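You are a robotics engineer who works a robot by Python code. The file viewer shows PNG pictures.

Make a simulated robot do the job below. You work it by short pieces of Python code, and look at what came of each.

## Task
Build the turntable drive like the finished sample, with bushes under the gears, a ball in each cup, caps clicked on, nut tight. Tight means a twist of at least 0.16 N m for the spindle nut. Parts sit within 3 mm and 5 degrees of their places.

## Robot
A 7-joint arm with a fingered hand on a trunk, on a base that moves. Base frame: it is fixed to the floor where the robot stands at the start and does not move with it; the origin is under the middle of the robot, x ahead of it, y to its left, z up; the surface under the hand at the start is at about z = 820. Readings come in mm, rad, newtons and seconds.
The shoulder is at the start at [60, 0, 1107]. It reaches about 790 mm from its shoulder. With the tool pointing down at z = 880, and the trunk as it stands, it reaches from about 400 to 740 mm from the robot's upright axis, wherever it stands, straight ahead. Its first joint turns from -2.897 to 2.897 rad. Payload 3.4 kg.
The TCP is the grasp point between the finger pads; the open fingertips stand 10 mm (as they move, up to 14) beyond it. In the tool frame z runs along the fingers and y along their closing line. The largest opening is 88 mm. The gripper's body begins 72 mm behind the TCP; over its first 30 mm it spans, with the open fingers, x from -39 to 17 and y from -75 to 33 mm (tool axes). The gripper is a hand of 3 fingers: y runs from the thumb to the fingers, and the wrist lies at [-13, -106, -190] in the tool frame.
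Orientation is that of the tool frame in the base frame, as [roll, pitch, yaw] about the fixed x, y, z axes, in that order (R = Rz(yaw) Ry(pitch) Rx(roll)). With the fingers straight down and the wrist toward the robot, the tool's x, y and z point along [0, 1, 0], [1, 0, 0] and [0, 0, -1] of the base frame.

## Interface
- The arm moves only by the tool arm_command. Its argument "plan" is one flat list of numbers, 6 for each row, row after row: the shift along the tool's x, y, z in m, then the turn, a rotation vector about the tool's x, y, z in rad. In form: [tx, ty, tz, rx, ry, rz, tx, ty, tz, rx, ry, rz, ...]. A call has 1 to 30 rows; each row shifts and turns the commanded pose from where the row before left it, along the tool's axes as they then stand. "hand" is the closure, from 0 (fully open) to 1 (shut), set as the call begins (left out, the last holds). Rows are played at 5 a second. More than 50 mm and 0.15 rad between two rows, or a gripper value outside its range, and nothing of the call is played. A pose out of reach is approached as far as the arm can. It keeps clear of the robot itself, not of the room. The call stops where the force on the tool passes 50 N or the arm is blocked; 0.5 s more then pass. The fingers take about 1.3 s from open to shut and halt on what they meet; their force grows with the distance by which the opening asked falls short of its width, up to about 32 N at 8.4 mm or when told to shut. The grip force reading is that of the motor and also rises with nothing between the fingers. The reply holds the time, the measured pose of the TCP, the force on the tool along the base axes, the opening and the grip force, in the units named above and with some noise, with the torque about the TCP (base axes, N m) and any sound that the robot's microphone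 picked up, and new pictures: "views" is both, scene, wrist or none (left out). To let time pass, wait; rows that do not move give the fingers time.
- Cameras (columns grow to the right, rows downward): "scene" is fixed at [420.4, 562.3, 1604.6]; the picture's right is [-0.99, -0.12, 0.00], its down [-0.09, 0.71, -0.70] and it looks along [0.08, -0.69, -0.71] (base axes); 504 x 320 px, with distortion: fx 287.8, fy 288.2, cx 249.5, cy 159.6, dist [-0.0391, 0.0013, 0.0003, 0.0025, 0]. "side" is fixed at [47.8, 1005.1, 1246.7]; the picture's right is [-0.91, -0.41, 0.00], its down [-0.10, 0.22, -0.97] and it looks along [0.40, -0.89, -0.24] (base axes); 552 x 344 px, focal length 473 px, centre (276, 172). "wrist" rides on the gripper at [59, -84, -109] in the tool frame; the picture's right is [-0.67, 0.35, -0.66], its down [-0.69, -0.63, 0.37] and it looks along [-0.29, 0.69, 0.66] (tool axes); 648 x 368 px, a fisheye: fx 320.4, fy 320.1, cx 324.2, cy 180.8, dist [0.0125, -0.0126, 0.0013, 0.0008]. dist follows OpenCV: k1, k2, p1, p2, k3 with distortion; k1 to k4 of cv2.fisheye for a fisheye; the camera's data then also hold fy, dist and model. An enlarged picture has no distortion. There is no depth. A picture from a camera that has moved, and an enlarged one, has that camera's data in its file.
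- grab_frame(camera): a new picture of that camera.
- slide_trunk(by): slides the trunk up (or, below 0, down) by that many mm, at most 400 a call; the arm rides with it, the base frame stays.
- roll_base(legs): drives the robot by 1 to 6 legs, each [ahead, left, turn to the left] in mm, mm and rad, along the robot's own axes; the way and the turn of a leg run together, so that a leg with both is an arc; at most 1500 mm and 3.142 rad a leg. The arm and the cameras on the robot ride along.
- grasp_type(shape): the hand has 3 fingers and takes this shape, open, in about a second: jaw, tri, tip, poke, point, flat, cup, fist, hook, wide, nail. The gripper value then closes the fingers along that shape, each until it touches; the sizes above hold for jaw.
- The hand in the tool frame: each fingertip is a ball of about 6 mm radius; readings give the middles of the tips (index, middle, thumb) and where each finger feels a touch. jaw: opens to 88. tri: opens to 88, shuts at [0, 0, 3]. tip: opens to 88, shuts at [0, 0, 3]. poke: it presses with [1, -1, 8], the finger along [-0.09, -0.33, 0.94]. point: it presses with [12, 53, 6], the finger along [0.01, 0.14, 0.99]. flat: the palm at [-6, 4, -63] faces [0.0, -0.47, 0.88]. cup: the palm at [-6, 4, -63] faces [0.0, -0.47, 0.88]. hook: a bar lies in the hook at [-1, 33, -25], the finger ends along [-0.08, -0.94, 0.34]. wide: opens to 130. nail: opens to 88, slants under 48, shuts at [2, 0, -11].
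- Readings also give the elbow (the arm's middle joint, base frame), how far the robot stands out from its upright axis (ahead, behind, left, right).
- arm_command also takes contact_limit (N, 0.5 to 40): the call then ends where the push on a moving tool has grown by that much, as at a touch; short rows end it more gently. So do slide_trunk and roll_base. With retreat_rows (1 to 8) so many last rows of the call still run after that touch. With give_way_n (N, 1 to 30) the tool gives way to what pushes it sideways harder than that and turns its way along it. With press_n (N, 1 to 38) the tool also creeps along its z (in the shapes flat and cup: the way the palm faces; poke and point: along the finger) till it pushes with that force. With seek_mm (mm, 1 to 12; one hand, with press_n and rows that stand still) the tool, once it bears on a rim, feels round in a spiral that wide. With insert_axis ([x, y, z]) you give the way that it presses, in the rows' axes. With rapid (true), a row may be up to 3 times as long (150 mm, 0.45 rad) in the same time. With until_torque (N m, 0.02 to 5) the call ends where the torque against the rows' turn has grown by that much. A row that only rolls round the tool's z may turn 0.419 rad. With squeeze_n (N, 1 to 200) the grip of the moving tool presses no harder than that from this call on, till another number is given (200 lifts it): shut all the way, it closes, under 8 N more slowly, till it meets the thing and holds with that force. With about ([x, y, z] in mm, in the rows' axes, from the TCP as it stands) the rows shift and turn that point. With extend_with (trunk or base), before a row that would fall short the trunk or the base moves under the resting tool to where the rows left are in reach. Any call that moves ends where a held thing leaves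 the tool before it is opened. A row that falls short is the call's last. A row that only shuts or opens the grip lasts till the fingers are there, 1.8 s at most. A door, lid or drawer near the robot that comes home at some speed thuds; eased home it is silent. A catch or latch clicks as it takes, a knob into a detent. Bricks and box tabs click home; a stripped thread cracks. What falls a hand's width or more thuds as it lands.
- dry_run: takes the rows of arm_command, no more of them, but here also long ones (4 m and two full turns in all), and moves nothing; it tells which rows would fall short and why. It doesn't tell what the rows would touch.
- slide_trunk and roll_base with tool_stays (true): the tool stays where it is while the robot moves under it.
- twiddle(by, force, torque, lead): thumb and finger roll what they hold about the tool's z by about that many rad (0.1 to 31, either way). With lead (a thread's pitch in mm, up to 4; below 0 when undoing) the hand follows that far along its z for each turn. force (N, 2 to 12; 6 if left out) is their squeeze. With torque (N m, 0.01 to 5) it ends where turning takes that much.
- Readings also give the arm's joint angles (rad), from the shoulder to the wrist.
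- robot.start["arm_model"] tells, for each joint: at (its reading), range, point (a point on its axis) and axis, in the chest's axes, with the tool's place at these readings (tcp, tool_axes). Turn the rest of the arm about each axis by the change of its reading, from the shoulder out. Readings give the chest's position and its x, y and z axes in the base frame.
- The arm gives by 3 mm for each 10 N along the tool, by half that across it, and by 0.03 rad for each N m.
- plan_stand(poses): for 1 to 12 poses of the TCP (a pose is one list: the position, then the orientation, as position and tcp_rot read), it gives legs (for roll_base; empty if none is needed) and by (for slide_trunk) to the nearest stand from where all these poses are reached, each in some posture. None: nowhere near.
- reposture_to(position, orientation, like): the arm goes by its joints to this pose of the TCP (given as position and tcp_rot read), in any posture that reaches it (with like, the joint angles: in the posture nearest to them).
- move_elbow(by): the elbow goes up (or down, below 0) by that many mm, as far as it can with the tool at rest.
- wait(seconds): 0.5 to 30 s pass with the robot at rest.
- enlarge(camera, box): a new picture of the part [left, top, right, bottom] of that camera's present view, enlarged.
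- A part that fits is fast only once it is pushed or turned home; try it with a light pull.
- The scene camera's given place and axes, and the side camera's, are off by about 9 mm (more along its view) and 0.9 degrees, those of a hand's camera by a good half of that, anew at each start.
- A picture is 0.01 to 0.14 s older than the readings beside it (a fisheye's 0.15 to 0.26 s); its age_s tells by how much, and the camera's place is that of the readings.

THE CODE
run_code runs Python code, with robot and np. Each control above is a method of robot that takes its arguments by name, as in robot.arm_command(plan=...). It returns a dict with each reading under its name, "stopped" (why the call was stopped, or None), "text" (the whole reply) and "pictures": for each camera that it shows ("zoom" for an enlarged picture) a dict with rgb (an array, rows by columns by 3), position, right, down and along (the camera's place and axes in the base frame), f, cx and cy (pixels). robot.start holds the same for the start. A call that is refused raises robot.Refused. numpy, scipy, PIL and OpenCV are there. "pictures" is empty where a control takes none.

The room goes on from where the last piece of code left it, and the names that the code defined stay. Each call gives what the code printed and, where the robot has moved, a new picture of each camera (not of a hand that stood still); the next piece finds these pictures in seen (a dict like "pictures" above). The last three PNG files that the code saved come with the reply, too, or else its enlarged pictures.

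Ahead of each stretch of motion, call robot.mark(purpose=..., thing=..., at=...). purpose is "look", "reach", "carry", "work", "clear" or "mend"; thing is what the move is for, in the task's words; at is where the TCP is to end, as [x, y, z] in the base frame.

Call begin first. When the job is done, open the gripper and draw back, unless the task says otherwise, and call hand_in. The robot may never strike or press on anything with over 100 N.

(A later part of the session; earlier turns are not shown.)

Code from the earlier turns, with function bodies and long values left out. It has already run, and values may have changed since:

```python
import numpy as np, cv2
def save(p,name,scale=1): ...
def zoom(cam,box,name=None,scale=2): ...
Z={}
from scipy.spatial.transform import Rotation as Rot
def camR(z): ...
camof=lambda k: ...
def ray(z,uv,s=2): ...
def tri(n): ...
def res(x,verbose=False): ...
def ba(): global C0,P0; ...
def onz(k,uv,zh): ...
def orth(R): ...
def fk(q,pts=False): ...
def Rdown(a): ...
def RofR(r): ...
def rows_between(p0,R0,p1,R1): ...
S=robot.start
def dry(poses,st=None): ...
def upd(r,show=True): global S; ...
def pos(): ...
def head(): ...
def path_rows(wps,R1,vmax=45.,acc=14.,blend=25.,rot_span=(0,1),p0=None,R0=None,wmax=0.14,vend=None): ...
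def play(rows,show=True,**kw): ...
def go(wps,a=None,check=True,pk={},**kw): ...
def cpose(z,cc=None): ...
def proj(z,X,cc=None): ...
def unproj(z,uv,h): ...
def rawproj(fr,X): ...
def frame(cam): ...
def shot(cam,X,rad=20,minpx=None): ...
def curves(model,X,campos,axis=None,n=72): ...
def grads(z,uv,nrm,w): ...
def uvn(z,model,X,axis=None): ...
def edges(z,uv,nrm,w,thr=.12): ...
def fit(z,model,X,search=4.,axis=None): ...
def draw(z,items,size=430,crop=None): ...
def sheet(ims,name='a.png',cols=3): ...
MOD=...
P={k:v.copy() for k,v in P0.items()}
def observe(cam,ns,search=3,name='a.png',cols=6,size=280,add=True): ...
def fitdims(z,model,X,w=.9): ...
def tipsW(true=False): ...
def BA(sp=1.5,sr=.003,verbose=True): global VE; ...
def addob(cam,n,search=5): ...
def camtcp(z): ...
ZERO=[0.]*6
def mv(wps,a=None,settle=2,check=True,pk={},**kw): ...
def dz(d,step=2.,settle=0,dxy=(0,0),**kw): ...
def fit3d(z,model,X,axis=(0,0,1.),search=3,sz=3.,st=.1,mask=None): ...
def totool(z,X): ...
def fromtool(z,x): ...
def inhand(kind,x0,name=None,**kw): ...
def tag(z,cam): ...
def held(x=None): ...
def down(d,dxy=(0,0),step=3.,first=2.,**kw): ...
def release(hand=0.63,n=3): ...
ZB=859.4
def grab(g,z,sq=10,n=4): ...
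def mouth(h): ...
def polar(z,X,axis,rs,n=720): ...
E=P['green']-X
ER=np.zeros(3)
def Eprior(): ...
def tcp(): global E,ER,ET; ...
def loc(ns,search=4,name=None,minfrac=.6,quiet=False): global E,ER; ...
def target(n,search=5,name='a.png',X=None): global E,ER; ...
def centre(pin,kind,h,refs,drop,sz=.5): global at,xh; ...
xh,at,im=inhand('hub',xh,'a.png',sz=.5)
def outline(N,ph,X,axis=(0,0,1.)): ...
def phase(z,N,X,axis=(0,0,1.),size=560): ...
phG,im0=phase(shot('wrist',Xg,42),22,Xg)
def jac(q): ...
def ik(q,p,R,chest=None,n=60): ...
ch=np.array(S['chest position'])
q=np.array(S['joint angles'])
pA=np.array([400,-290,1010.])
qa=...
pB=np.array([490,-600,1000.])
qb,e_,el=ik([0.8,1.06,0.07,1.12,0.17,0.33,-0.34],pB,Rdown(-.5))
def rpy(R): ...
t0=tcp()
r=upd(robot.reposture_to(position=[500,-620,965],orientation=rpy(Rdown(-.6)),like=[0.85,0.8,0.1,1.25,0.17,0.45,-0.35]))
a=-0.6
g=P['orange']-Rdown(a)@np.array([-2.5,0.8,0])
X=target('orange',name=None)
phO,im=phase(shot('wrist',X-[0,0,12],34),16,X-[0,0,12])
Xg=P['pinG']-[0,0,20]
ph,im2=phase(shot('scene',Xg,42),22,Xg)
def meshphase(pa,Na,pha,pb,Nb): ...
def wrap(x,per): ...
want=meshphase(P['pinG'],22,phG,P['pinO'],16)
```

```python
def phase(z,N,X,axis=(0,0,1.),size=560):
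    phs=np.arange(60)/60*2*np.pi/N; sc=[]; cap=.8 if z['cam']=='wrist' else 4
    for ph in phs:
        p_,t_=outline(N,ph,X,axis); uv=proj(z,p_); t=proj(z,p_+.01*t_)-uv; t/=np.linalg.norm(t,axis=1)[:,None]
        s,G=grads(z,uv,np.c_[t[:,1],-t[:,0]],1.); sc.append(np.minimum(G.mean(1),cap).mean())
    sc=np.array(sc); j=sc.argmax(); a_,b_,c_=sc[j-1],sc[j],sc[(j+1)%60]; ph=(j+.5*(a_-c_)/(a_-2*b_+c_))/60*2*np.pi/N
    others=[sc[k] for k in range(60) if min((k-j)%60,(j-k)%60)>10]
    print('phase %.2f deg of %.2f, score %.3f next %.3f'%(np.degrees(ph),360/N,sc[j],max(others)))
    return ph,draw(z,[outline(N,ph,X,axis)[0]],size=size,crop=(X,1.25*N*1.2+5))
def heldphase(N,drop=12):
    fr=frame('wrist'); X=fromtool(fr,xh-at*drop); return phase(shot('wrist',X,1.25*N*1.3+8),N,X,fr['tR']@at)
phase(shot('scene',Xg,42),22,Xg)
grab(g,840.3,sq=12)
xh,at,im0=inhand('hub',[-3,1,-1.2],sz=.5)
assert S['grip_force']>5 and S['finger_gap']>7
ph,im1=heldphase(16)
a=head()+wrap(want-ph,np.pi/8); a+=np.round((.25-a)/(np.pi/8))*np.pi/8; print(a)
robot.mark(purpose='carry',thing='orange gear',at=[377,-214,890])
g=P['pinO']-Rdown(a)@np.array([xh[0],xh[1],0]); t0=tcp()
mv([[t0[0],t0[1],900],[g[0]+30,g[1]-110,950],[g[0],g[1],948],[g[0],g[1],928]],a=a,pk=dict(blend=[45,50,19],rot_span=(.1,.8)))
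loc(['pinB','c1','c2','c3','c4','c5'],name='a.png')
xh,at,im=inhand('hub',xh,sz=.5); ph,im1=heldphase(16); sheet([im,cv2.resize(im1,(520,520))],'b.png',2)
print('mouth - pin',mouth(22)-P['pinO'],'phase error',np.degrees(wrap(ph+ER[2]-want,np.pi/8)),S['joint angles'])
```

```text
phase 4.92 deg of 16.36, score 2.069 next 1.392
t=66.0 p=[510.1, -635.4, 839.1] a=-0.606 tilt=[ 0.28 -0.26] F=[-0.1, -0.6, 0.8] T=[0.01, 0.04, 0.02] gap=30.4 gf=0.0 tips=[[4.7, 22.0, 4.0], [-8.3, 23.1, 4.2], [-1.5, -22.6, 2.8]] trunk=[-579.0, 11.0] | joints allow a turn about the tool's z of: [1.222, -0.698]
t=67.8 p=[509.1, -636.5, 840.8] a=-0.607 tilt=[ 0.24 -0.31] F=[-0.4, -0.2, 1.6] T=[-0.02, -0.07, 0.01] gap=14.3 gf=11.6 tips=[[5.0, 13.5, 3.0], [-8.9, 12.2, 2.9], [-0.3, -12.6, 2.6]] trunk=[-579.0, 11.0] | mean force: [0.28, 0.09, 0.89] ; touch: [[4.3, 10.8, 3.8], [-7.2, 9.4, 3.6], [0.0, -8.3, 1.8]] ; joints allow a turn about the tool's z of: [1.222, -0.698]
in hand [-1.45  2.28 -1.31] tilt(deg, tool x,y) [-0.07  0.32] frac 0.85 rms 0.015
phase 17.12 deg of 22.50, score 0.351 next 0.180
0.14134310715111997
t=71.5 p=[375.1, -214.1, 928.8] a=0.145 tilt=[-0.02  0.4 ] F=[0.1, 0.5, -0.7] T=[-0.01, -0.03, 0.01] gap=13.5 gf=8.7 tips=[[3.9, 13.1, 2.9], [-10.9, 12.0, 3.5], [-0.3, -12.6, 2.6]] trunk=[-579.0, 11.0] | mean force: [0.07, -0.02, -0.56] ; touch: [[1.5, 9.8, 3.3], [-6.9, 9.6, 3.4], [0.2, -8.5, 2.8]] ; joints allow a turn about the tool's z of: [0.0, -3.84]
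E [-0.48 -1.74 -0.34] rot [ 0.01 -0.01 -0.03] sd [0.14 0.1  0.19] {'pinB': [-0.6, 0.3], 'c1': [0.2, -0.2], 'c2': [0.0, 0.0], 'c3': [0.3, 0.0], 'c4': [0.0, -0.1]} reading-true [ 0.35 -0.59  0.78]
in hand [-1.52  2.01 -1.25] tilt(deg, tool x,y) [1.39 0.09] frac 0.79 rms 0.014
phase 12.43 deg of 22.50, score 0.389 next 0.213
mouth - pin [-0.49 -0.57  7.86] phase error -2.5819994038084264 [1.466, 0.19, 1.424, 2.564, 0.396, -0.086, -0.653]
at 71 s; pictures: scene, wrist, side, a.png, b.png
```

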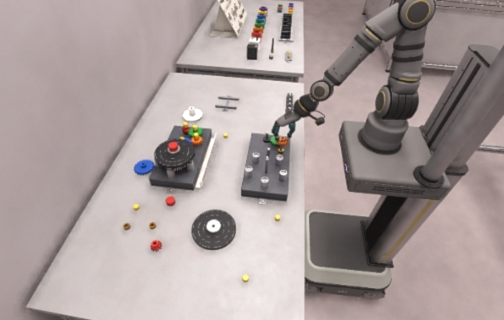

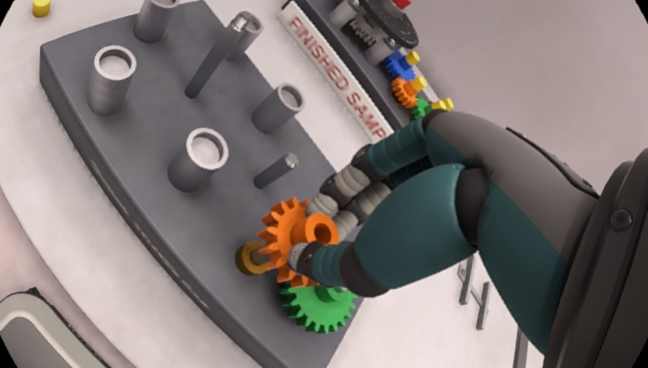

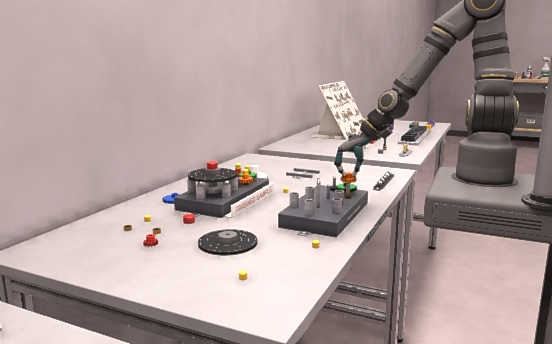

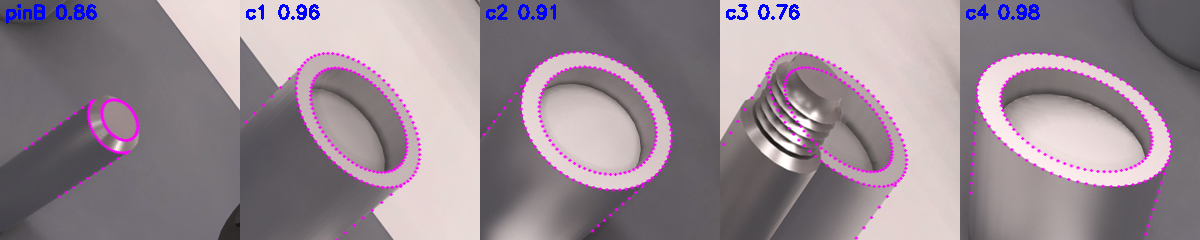

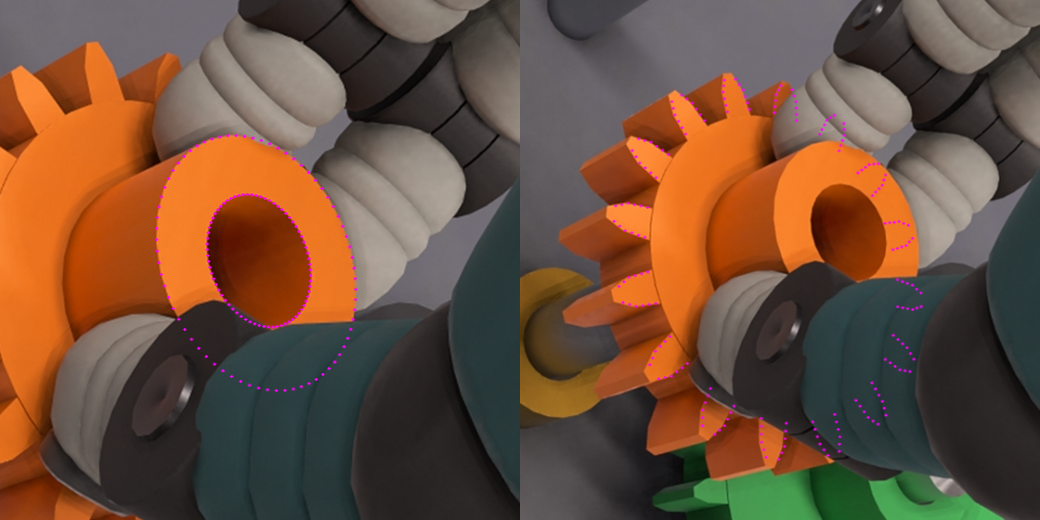

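```python
def down(d,dxy=(0,0),step=3.,first=2.,turn=0.,settle=0,**kw):
    """lower by d mm; the sideways correction and the turn (about the held part's axis) are made within the first mm"""
    R=RofR(S); Rz=Rot.from_rotvec([0,0,turn]).as_matrix(); c=R@np.array([xh[0],xh[1],0]); R1=Rz@R
    v=np.array([dxy[0],dxy[1],-first])+c-Rz@c
    rows=[list(R.T@v/1000)+list(R.T@np.array([0,0,turn]))]; n=int(np.ceil((d-first)/step))
    return play(rows+[list(R1.T@np.array([0,0,-(d-first)/n])/1000)+[0,0,0]]*n+[ZERO]*settle,**kw)
def seatedphase(pin,N):
    X=tcp()-E+Rot.from_rotvec(-ER).apply(P[pin]-[0,0,20]-tcp()); ph,im=phase(shot('wrist',X,1.25*N*1.3+8),N,X); return ph+ER[2],im
phG,imG=seatedphase('pinG',22); want=meshphase(P['pinG'],22,phG,P['pinO'],16)
d=P['pinO']-mouth(22); err=wrap(ph+ER[2]-want,np.pi/8); print(np.degrees(err))
down(held()[2]-904,d[:2],first=3,turn=-err,contact_limit=5,settle=2)
loc(['pinB','c1','c2','c3','c4']); xh,at,im=inhand('hub',xh,sz=.5); ph,im1=heldphase(16)
phG,imG=seatedphase('pinG',22); want=meshphase(P['pinG'],22,phG,P['pinO'],16); err=wrap(ph+ER[2]-want,np.pi/8)
print(held()-P['pinO'],'phase error',np.degrees(err)); sheet([im1,imG],'a.png',2)
```

```text
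phase 5.28 deg of 16.36, score 0.443 next 0.210
-2.7767452339822523
t=74.0 p=[374.8, -214.8, 902.9] a=0.188 tilt=[-0.03  0.34] F=[1.4, -1.0, -0.8] T=[-0.04, -0.02, 0.06] gap=15.0 gf=11.6 tips=[[5.7, 11.3, 2.9], [-8.8, 12.4, 2.8], [0.3, -11.6, 1.7]] trunk=[-579.0, 11.0] | mean force: [2.1, -1.27, 0.43] ; touch: [[3.1, 9.3, 3.1], [-7.1, 8.9, 2.6], [-0.1, -8.1, 1.7]] ; joints allow a turn about the tool's z of: [0.0, -3.84]
E [ 0.22 -1.89  0.75] rot [ 0.04  0.01 -0.05] sd [0.16 0.1  0.19] {'pinB': [-0.8, 0.3], 'c1': [0.4, 0.2], 'c2': [0.1, 0.1], 'c4': [0.2, -0.4]} reading-true [-0.11 -1.41 -0.04]
in hand [-1.22  2.35 -1.86] tilt(deg, tool x,y) [1.97 0.43] frac 0.83 rms 0.014
phase 16.91 deg of 22.50, score 0.426 next 0.209
phase 5.43 deg of 16.36, score 0.433 next 0.233
[0.01 0.4  5.4 ] phase error 1.865998478612067
at 74 s; pictures: scene, wrist, side, a.png
```

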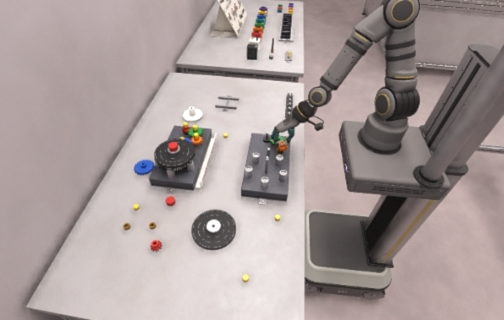

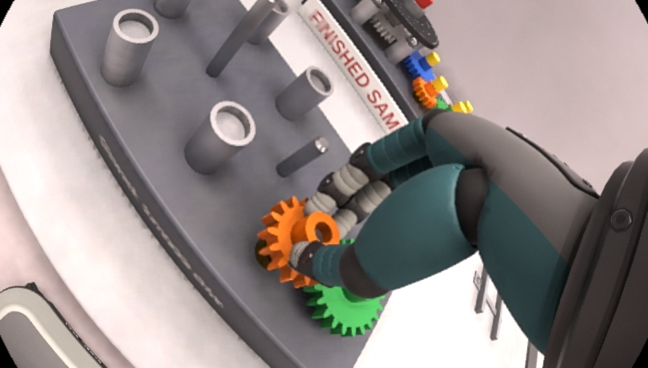

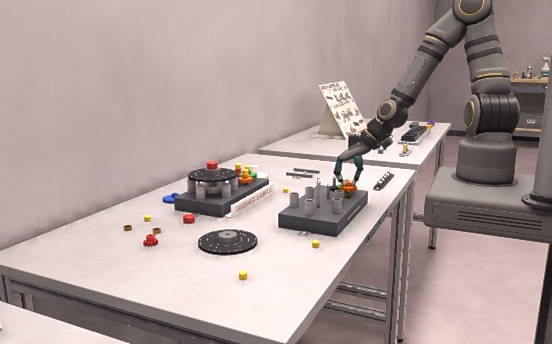

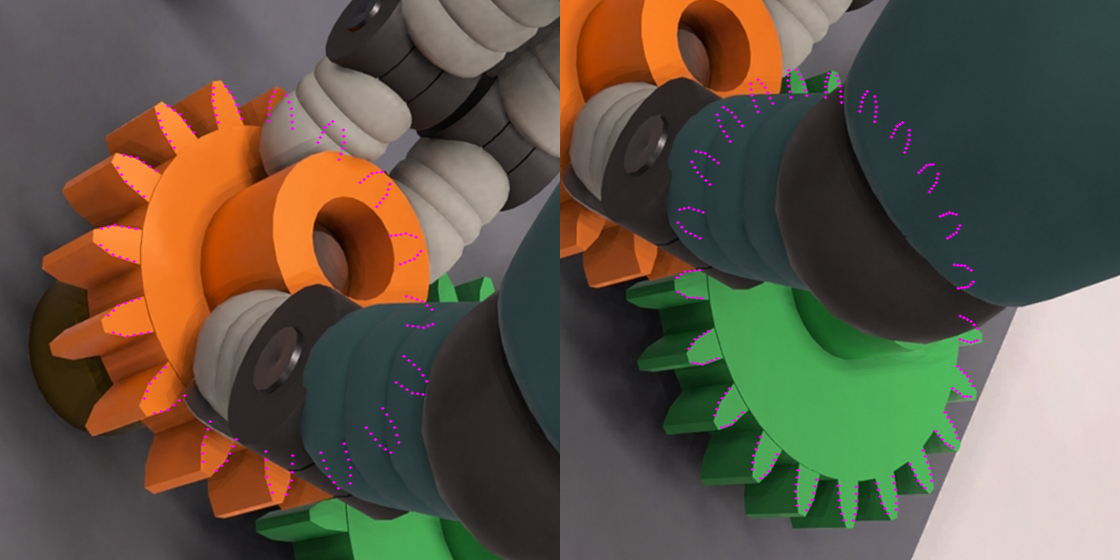

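```python
down(held()[2]-(ZB+31.6),(0.3,-0.2),first=1,step=1.6,turn=-err,contact_limit=4)
loc(['pinB','c1','c2','c4']); xh,at,im=inhand('hub',xh,sz=.5); ph,im1=heldphase(16); phG,imG=seatedphase('pinG',22)
print(held(),held()-P['pinO']); sheet([im1,imG],'a.png',2)
```

```text
t=76.2 p=[375.1, -213.1, 890.2] a=0.163 tilt=[-0.08  0.28] F=[1.7, -1.4, -0.1] T=[0.02, 0.02, 0.02] gap=15.3 gf=12.2 tips=[[6.1, 10.6, 2.5], [-8.5, 12.3, 2.1], [0.8, -12.2, 2.5]] trunk=[-579.0, 11.0] | touch: [[4.8, 10.4, 2.8], [-7.3, 8.9, 3.1], [0.9, -8.9, 3.1]] ; joints allow a turn about the tool's z of: [0.0, -3.84]
E [-1.43 -0.55  1.19] rot [ 0.   -0.02  0.01] sd [0.14 0.09 0.16] {'pinB': [-0.5, 0.0], 'c1': [0.7, -0.2], 'c2': [0.2, 0.1], 'c4': [-0.2, 0.1]} reading-true [0.04 0.23 0.06]
in hand [-1.73  2.61 -1.45] tilt(deg, tool x,y) [ 1.34 -0.43] frac 0.60 rms 0.022
phase 14.77 deg of 22.50, score 0.355 next 0.226
phase 5.10 deg of 16.36, score 0.437 next 0.207
[ 377.92 -214.62  891.58] [ 0.48 -0.06 -7.81]
at 76 s; pictures: scene, wrist, side, a.png
```

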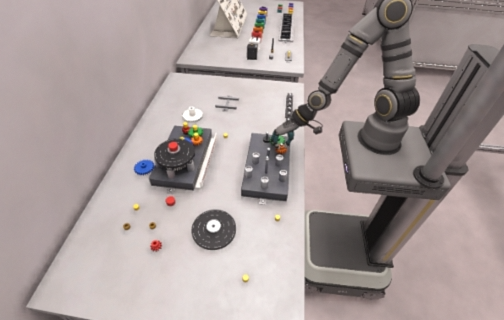

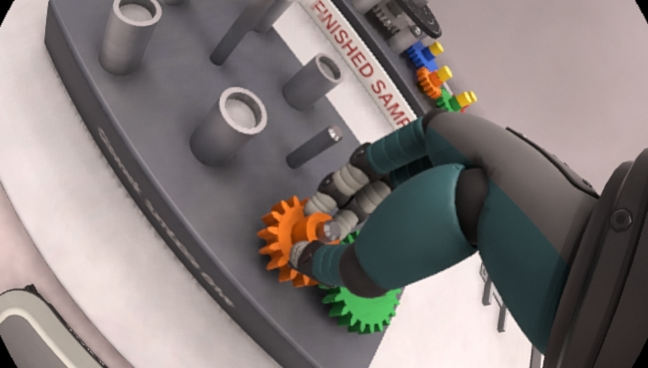

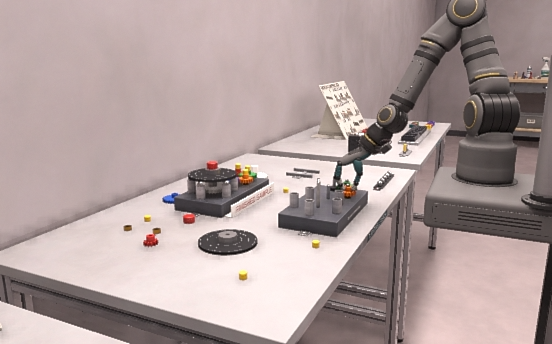

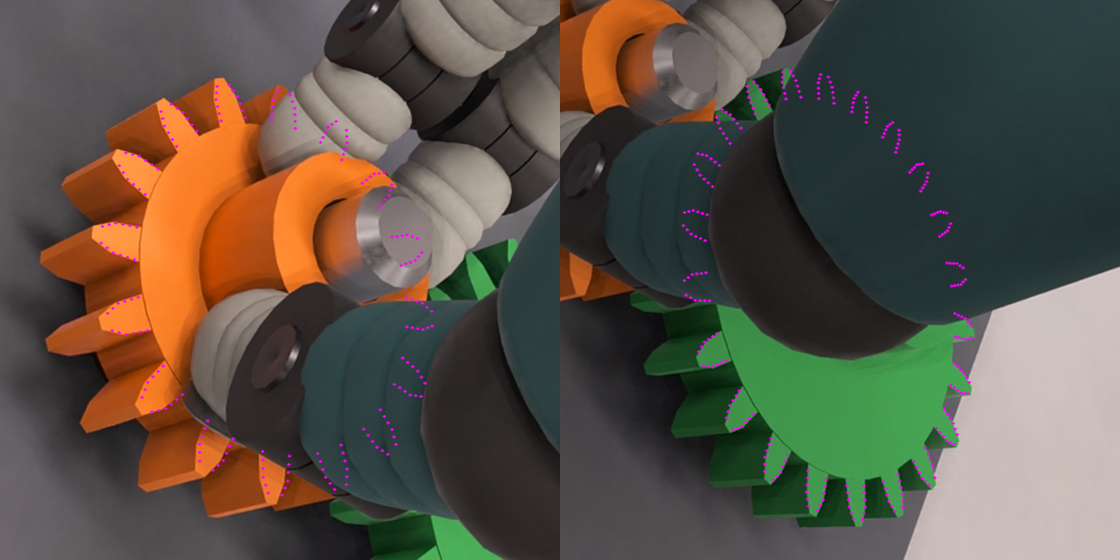

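```python
Z['d8']=zoom('side',[0,240,160,344],'a.png')
Z['d9']=zoom('side',[310,170,552,344],'b.png')
Z['s8']=zoom('scene',[285,190,460,320],'c.png')
for k in('d8','d9'): tag(Z[k],'side')
tag(Z['s8'],'scene'); print(S['stands out'],S['robot x, y, heading'])
```

```text
[443.0, 247.0, 270.0, 270.0] [-19.6, -233.1, 0.004]
at 76 s; pictures: a.png, b.png, c.png
```

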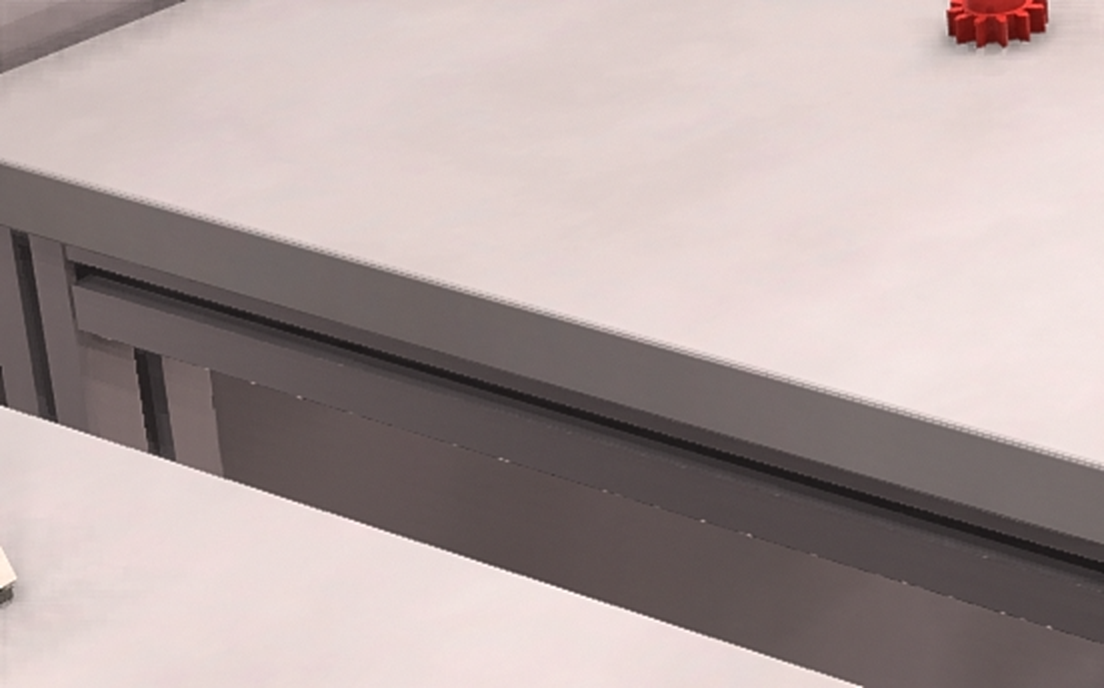

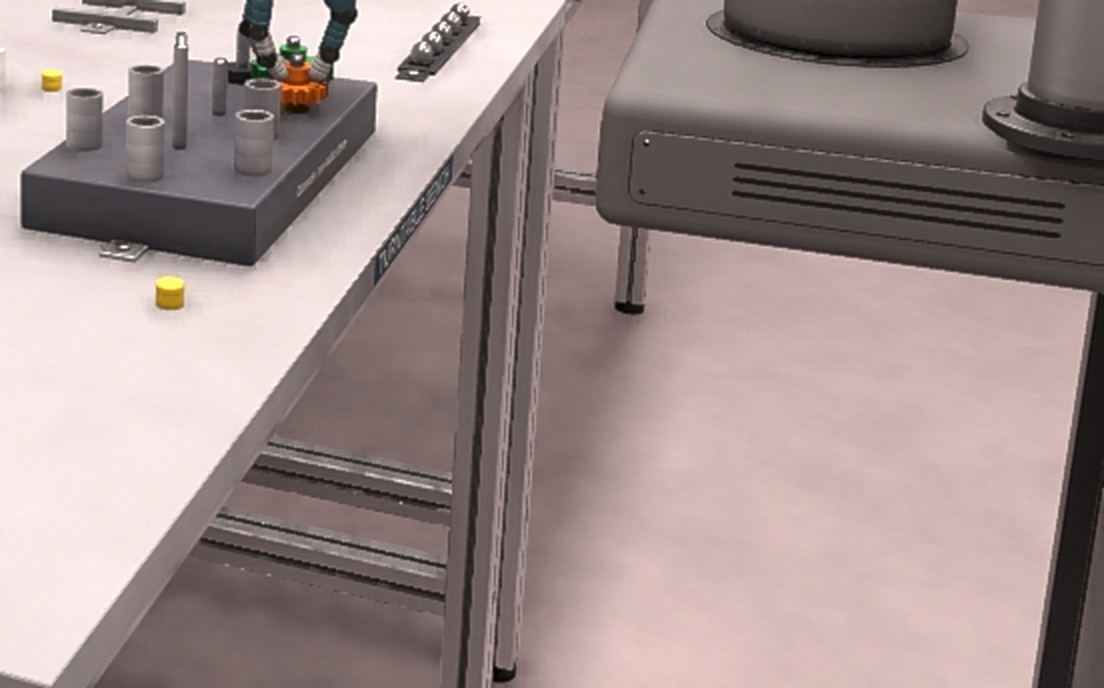

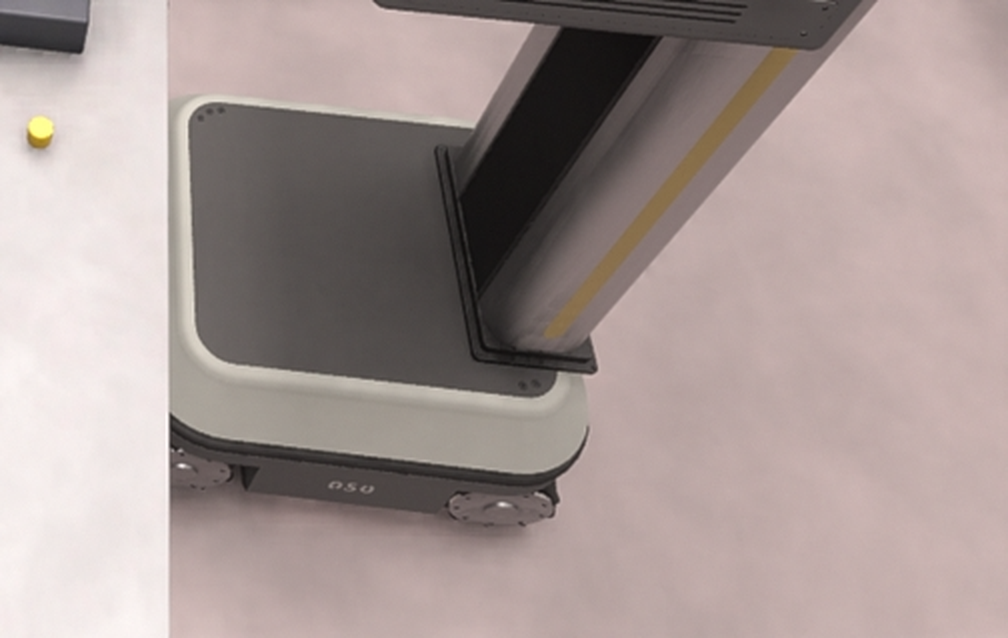

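```python
def onplane(z,uv,ax,val):
    p,R=cpose(z); d=R@np.array([(uv[0]/2-z['cx'])/z['f'],(uv[1]/2-z['cy'])/z['f'],1]); return p+d*(val-p[ax])/d[ax]
def tri2(za,ua,zb,ub):
    A=np.zeros((3,3));b=np.zeros(3)
    for z,uv in((za,ua),(zb,ub)):
        p,R=cpose(z); d=R@np.array([(uv[0]/2-z['cx'])/z['f'],(uv[1]/2-z['cy'])/z['f'],1]); d/=np.linalg.norm(d); M=np.eye(3)-np.outer(d,d);A+=M;b+=M@p
    return np.linalg.solve(A,b)
print('left edge',onplane(Z['d8'],(0,162),2,819.5),onplane(Z['d8'],(1104,467),2,819.5),onplane(Z['d9'],(55,686),2,819.5))
e0=onplane(Z['d8'],(0,162),2,819.5)[1]
print('underside',onplane(Z['d8'],(0,224),1,e0))
for ins in (5,10,15,20,30):
    print(ins,'slot',onplane(Z['d8'],(80,272),1,e0-ins),'rail bottom',onplane(Z['d8'],(80,330),1,e0-ins),'leg corner',onplane(Z['d8'],(68,250),1,e0-ins))
xl=onplane(Z['d8'],(68,250),1,e0-15)[0]; print('leg inner edge',onplane(Z['d8'],(210,370),0,xl))
print('platform screws',tri2(Z['d7'],(650,362),Z['s7'],(517,397)),tri2(Z['d7'],(647,408),Z['s7'],(506,413)))
yl=tri2(Z['d7'],(647,408),Z['s7'],(506,413))[1]
print('platform bottom',onplane(Z['d7'],(650,443),1,yl),onplane(Z['d7'],(1090,520),1,yl),'front',onplane(Z['d7'],(604,400),1,yl-12))
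print('column',onplane(Z['s8'],(478,360),2,260),onplane(Z['s8'],(440,148),2,260),'base top',onplane(Z['s8'],(200,100),2,260),onplane(Z['s8'],(220,380),2,260))
```

```text
left edge [948.82 407.64 819.5 ] [517.18 414.95 819.5 ] [292.09 418.23 819.5 ]
underside [953.65 407.64 797.07]
5 slot [925.92 402.64 783.71] rail bottom [930.23 402.64 762.42] leg corner [930.06 402.64 790.52]
10 slot [933.24 397.64 779.81] rail bottom [937.59 397.64 758.35] leg corner [937.42 397.64 786.68]
15 slot [940.56 392.64 775.92] rail bottom [944.95 392.64 754.28] leg corner [944.78 392.64 782.84]
20 slot [947.88 387.64 772.03] rail bottom [952.31 387.64 750.21] leg corner [952.13 387.64 779.01]
30 slot [962.53 377.64 764.24] rail bottom [967.02 377.64 742.07] leg corner [966.85 377.64 771.33]
leg inner edge [944.78 349.32 717.95]
platform screws [149.33 187.97 920.38] [149.41 188.17 892.68]
platform bottom [146.26 188.17 872.06] [-70.39 188.17 872.13] front [174.88 176.17 888.  ]
column [-119.4   -96.02  260.  ] [-120.58 -348.02  260.  ] base top [ 153.03 -380.08  260.  ] [145.63 -43.55 260.  ]
at 76 s; pictures: none, as the robot has not moved
```

```python
fr=frame('wrist'); T=tcp(); R=fr['tR']; ims=[]
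pts=np.array([T+R@np.array([-2,y,-h]) for h in range(0,101,10) for y in (-4,6)]+[T+R@np.array([0,y,-h]) for h in (0,50,100) for y in (-100,-75,-50,-25,25,50)])
for cam in('side','scene'):
    z=shot(cam,T+[-20,0,70],115); ims.append(draw(z,[pts],size=800,crop=(T+[-25,0,65],100)))
sheet(ims,'a.png',2)
```

```text
at 76 s; pictures: a.png
```

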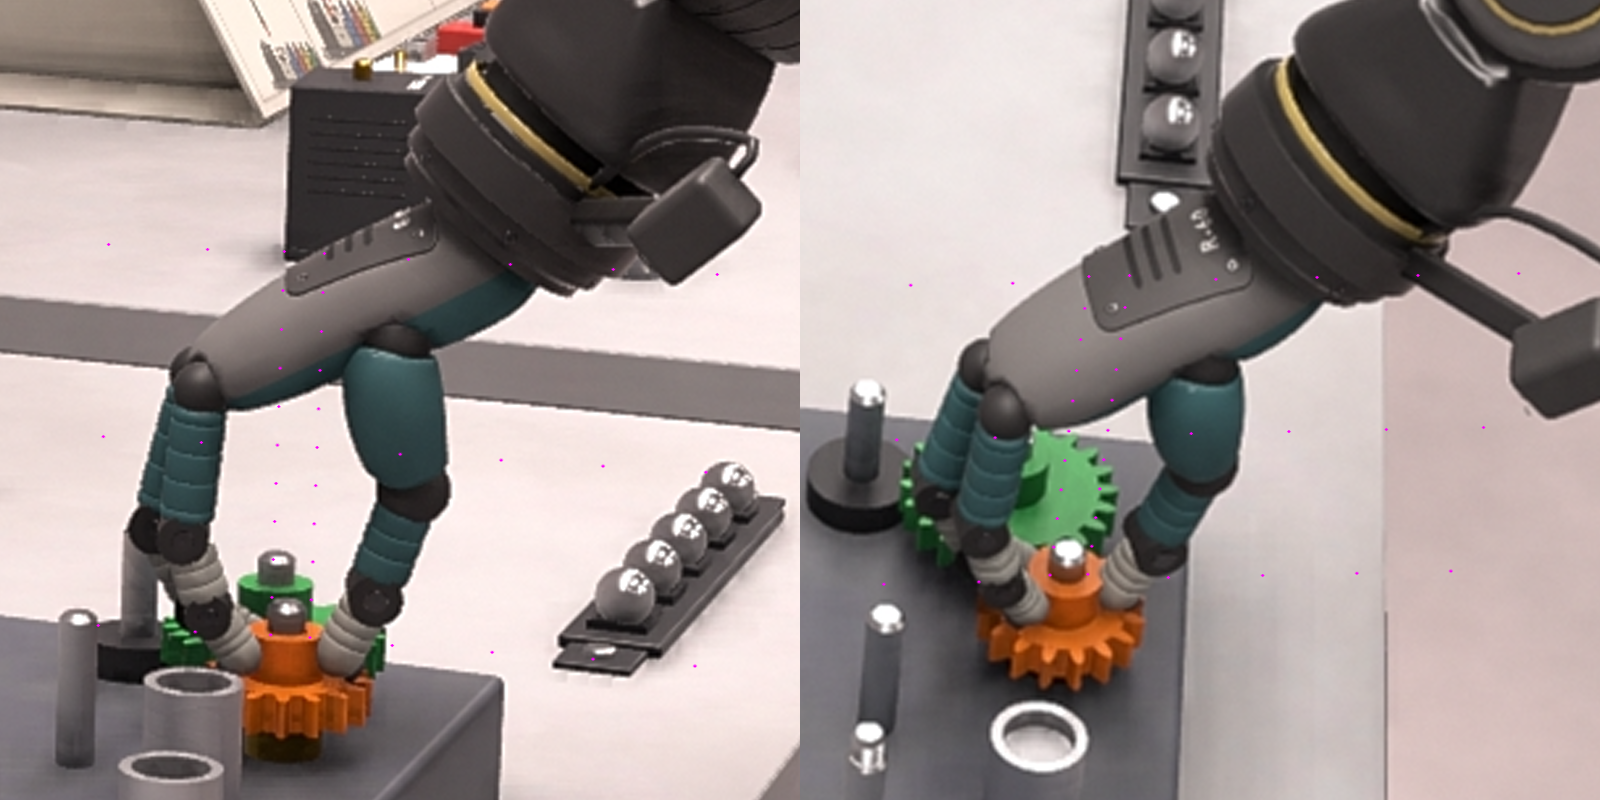

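```python
robot.mark(purpose='clear',thing='orange gear',at=[377,-214,930])
release()
robot.mark(purpose='reach',thing='bush',at=[760,129,830])
t0=tcp()
mv([[t0[0]+1,t0[1],955],[530,-190,965]],a=0.1,settle=0,pk=dict(blend=35,rot_span=(.3,1)))
r=upd(robot.roll_base(legs=[[0,315,0]])); print(r['robot x, y, heading'],r['chest position'],r['stands out'],r['joint angles'])
```

```text
t=77.8 p=[374.7, -212.6, 890.0] a=0.163 tilt=[-0.08  0.28] F=[-0.5, 0.3, -0.2] T=[0.01, -0.03, 0.01] gap=34.3 gf=0.0 tips=[[4.9, 22.6, 3.2], [-9.9, 23.1, 3.5], [0.1, -22.1, 2.0]] trunk=[-579.0, 11.0] | mean force: [0.66, -0.56, 1.12] ; joints allow a turn about the tool's z of: [0.0, -3.84]
t=80.3 p=[530.1, -190.9, 963.7] a=0.102 tilt=[-0.23 -0.31] F=[-0.6, -0.1, 0.2] T=[-0.02, 0.0, 0.0] gap=33.7 gf=0.1 tips=[[4.9, 22.6, 3.2], [-10.3, 21.5, 3.1], [0.1, -22.1, 2.0]] trunk=[-579.0, 11.0] | joints allow a turn about the tool's z of: [2.443, -2.094]
t=82.8 p=[529.9, 125.2, 963.8] a=0.102 tilt=[-0.12 -0.3 ] F=[-1.0, 0.5, -0.5] T=[0.0, -0.02, 0.02] gap=33.7 gf=0.0 tips=[[4.9, 22.6, 3.2], [-10.3, 21.5, 3.1], [0.1, -22.1, 2.0]] trunk=[-580.0, 10.0] | 
[-19.7, 86.0, -0.001] [-19.2, 86.8, 1106.5] [603.0, 250.0, 251.0, 251.0] [0.105, 0.396, 0.171, 1.904, -0.134, 0.208, 0.051]
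at 83 s; pictures: scene, wrist, side
```

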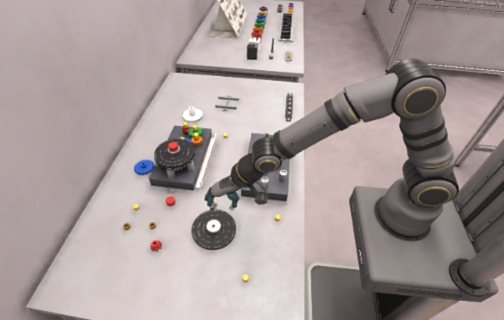

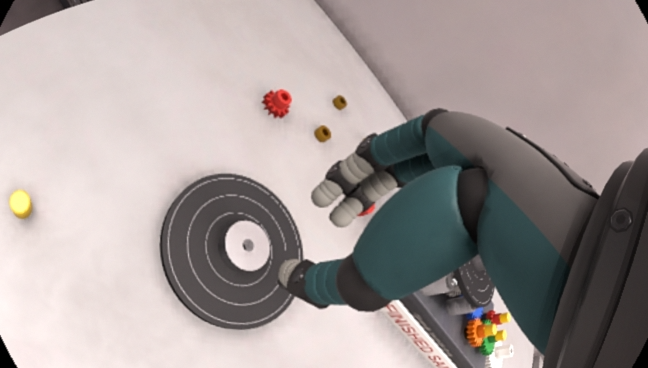

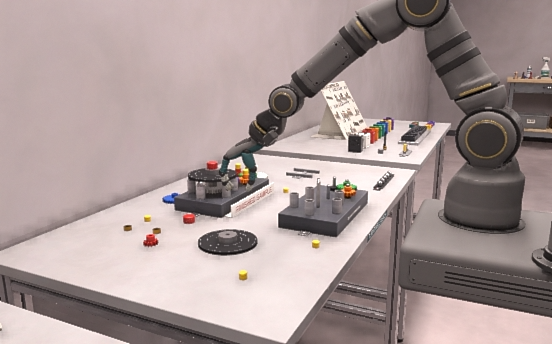

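```python
X=target('platter',name=None); z=shot('wrist',X-[0,0,12],75); save(z,'a.png',1.5); Zplat=z; Xplat=X
print(fitdims(shot('wrist',X,32),MOD['plat'],X))
r=upd(robot.roll_base(legs=[[218,0,0]],contact_limit=20)); print(r['robot x, y, heading'],r['chest position'],r['stands out'],r['joint angles'])
```

```text
platter E [ 0.75 -3.03 -1.37] frac 0.56 rms 0.014 reading-true [-0.38  0.81  2.27]
[('c', np.float64(5.3)), ('c', np.float64(20.79))]
t=87.7 p=[750.2, 125.1, 963.9] a=0.102 tilt=[-0.12 -0.3 ] F=[-0.1, -0.2, 0.1] T=[-0.01, 0.01, 0.0] gap=33.7 gf=0.0 tips=[[4.9, 22.6, 3.2], [-10.3, 21.5, 3.1], [0.1, -22.1, 2.0]] trunk=[-580.0, 10.0] | 
[197.6, 84.6, 0.002] [201.6, 85.3, 1106.3] [604.0, 268.0, 252.0, 252.0] [0.105, 0.396, 0.171, 1.904, -0.134, 0.208, 0.051]
at 88 s; pictures: scene, wrist, side, a.png
```

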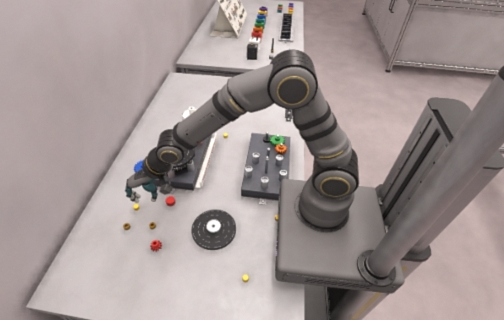

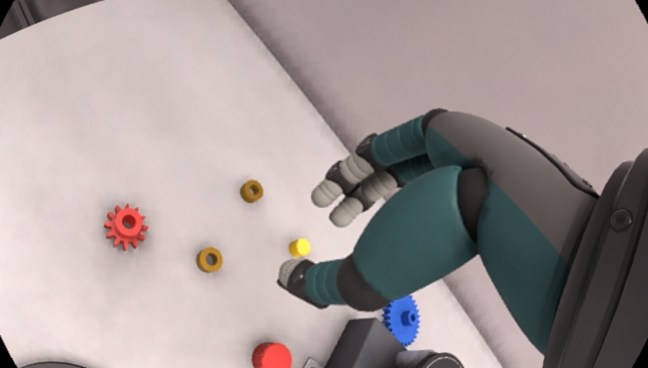

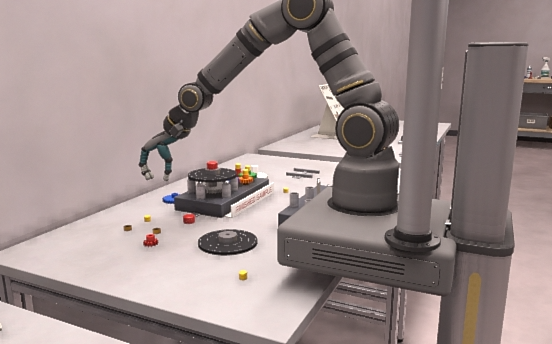

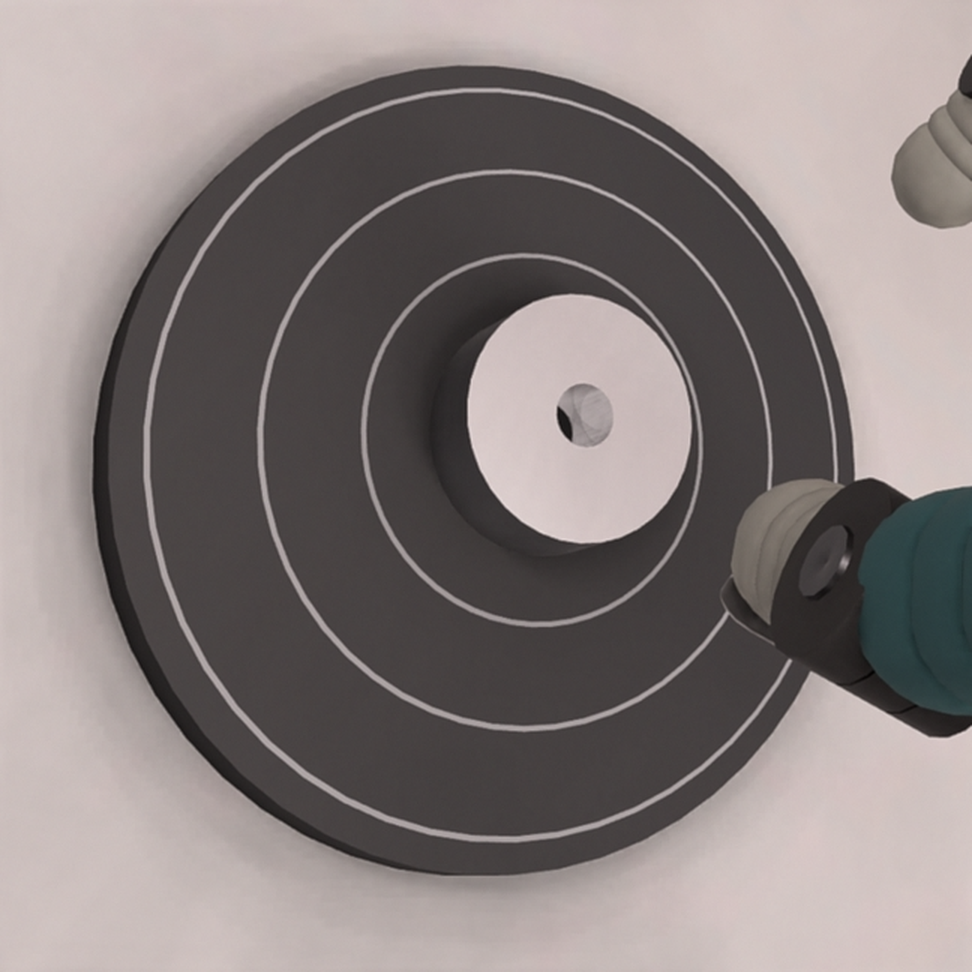

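```python
MOD['plat']=[('c',0,5.3,'all'),('c',0,21.0,'all')]
loc(['bushC','bushD','red','capB','blue'],name='a.png')
print(fitdims(shot('wrist',P['nut']-E,26),MOD['nut'],P['nut']-E))
a=0.1; g=P['bushC']-Rdown(a)@np.array([-2,0.8,0])
mv([[g[0],g[1],900],[g[0],g[1],852]],a=a,pk=dict(blend=30))
X=target('bushC',name='b.png'); print(tcp()-g)
```

```text
E [-1.08 -1.02  0.08] rot [-0.05  0.01 -0.05] sd [0.18 0.18 0.31] {'bushC': [-0.8, -0.2], 'bushD': [-0.5, 0.3], 'red': [0.6, -0.1], 'capB': [-0.1, -0.1], 'blue': [0.6, 0.3]} reading-true [ 1.39 -0.73  0.62]
[('c', np.float64(15.13)), ('c', np.float64(15.35)), ('s', np.float64(15.3))]
t=89.7 p=[760.0, 131.6, 852.2] a=0.102 tilt=[-0.12 -0.3 ] F=[-0.3, -0.3, -0.1] T=[0.01, 0.0, 0.02] gap=33.7 gf=0.0 tips=[[4.9, 22.6, 3.2], [-10.3, 21.5, 3.1], [0.1, -22.1, 2.0]] trunk=[-580.0, 10.0] | mean force: [0.23, -0.07, -0.1] ; joints allow a turn about the tool's z of: [2.269, -1.92]
bushC E [-0.84 -0.52  0.52] frac 0.76 rms 0.033 reading-true [ 0.13  0.32 -0.53]
[ 0.44 -0.04 23.28]
at 90 s; pictures: scene, wrist, side, a.png, b.png
```

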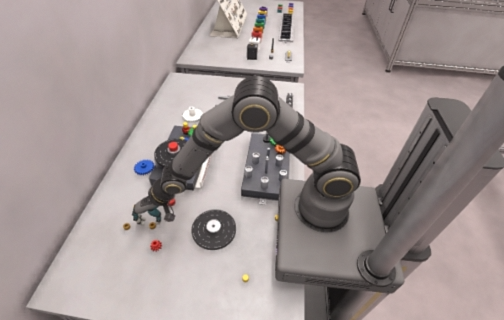

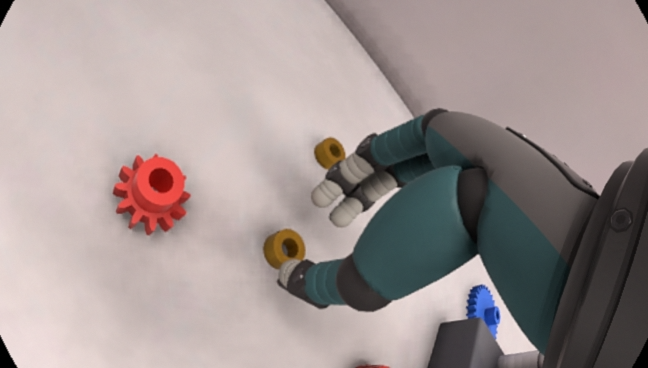

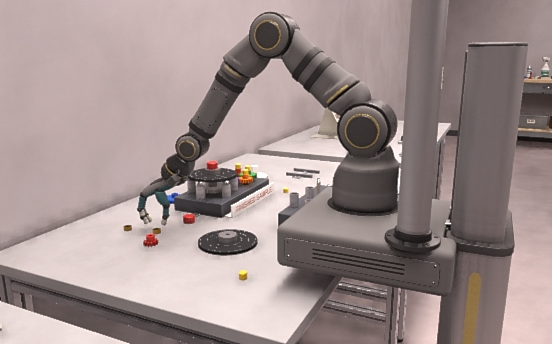

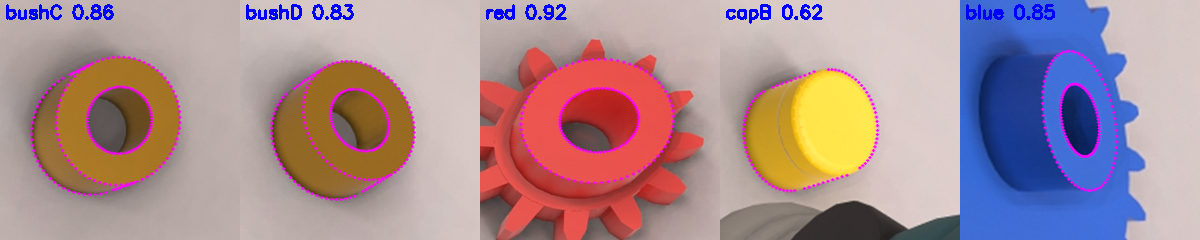

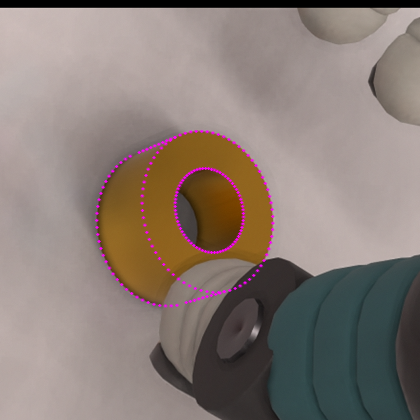

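```python
MOD['nut']=[('c',-.8,15.1,'far'),('c',-16.5,15.3,'near'),('s',-2,-15,15.3)]
grab(g,829.9,sq=10)
xh,at,im0=inhand('bush',[-2,1,0.5])
assert S['grip_force']>5 and S['finger_gap']>7
a=-0.08
robot.mark(purpose='carry',thing='bush',at=[423,-184,872])
g=P['pinB']-Rdown(a)@np.array([xh[0],xh[1],0]); t0=tcp()
mv([[t0[0],t0[1],900],[560,-120,950],[g[0],g[1],946],[g[0],g[1],918]],a=a,pk=dict(blend=[45,60,24],rot_span=(.1,.8)))
loc(['c1','c2','c3','c4','c5','pinO','pinG','pinM'],name='a.png')
xh,at,im=inhand('bush',xh); sheet([im0,im],'b.png',2)
print('mouth - pin',mouth(10)-P['pinB'],S['joint angles'])
```

```text
t=90.9 p=[759.5, 131.5, 829.9] a=0.101 tilt=[-0.22  0.15] F=[-0.7, -1.0, 0.1] T=[0.01, 0.03, 0.01] gap=33.7 gf=0.0 tips=[[4.9, 22.6, 3.2], [-10.3, 21.5, 3.1], [0.1, -22.1, 2.0]] trunk=[-580.0, 10.0] | touch: [-, [-5.8, 20.9, 10.3], -] ; joints allow a turn about the tool's z of: [2.269, -1.92]
t=92.7 p=[759.4, 131.8, 829.7] a=0.101 tilt=[-0.22  0.15] F=[0.7, 1.6, 1.7] T=[0.01, -0.01, -0.01] gap=14.2 gf=7.8 tips=[[5.1, 10.2, 3.5], [-10.3, 11.1, 2.9], [-0.2, -14.9, 2.1]] trunk=[-580.0, 10.0] | mean force: [0.05, -0.09, 1.1] ; touch: [[4.2, 6.7, 2.9], [-6.9, 7.8, 3.6], [-0.2, -10.8, 2.0]] ; joints allow a turn about the tool's z of: [2.269, -1.92]
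in hand [-2.68 -0.64  0.5 ] tilt(deg, tool x,y) [0.28 0.24] frac 0.66 rms 0.024
t=97.9 p=[423.9, -180.4, 915.2] a=-0.077 tilt=[0.22 0.21] F=[-0.2, 0.5, 0.3] T=[0.03, -0.02, -0.01] gap=12.9 gf=9.7 tips=[[4.5, 8.3, 3.0], [-10.3, 11.1, 2.9], [-0.6, -14.7, 2.4]] trunk=[-580.0, 10.0] | mean force: [0.08, -0.03, -0.25] ; touch: [[2.9, 6.4, 2.9], [-6.8, 7.9, 2.9], [-0.4, -10.0, 2.4]] ; joints allow a turn about the tool's z of: [0.349, -3.142]
E [-1.65 -0.69  1.04] rot [ 0.05 -0.01 -0.05] sd [0.05 0.06 0.07] {'c1': [0.3, 0.1], 'c2': [0.0, -0.1], 'c3': [0.2, -0.0], 'c4': [0.5, 0.0], 'c5': [-0.5, -0.3], 'pinO': [-0.2, -0.4], 'pinG': [-0.1, 0.5], 'pinM': [-0.1, 0.4]} reading-true [2.1  0.41 0.16]
in hand [-3.2   0.02  0.77] tilt(deg, tool x,y) [0.62 1.43] frac 0.61 rms 0.021
mouth - pin [-1.66 -0.21  4.91] [2.374, 0.405, 1.044, 2.389, 0.67, 0.457, -1.913]
at 98 s; pictures: scene, wrist, side, a.png, b.png
```

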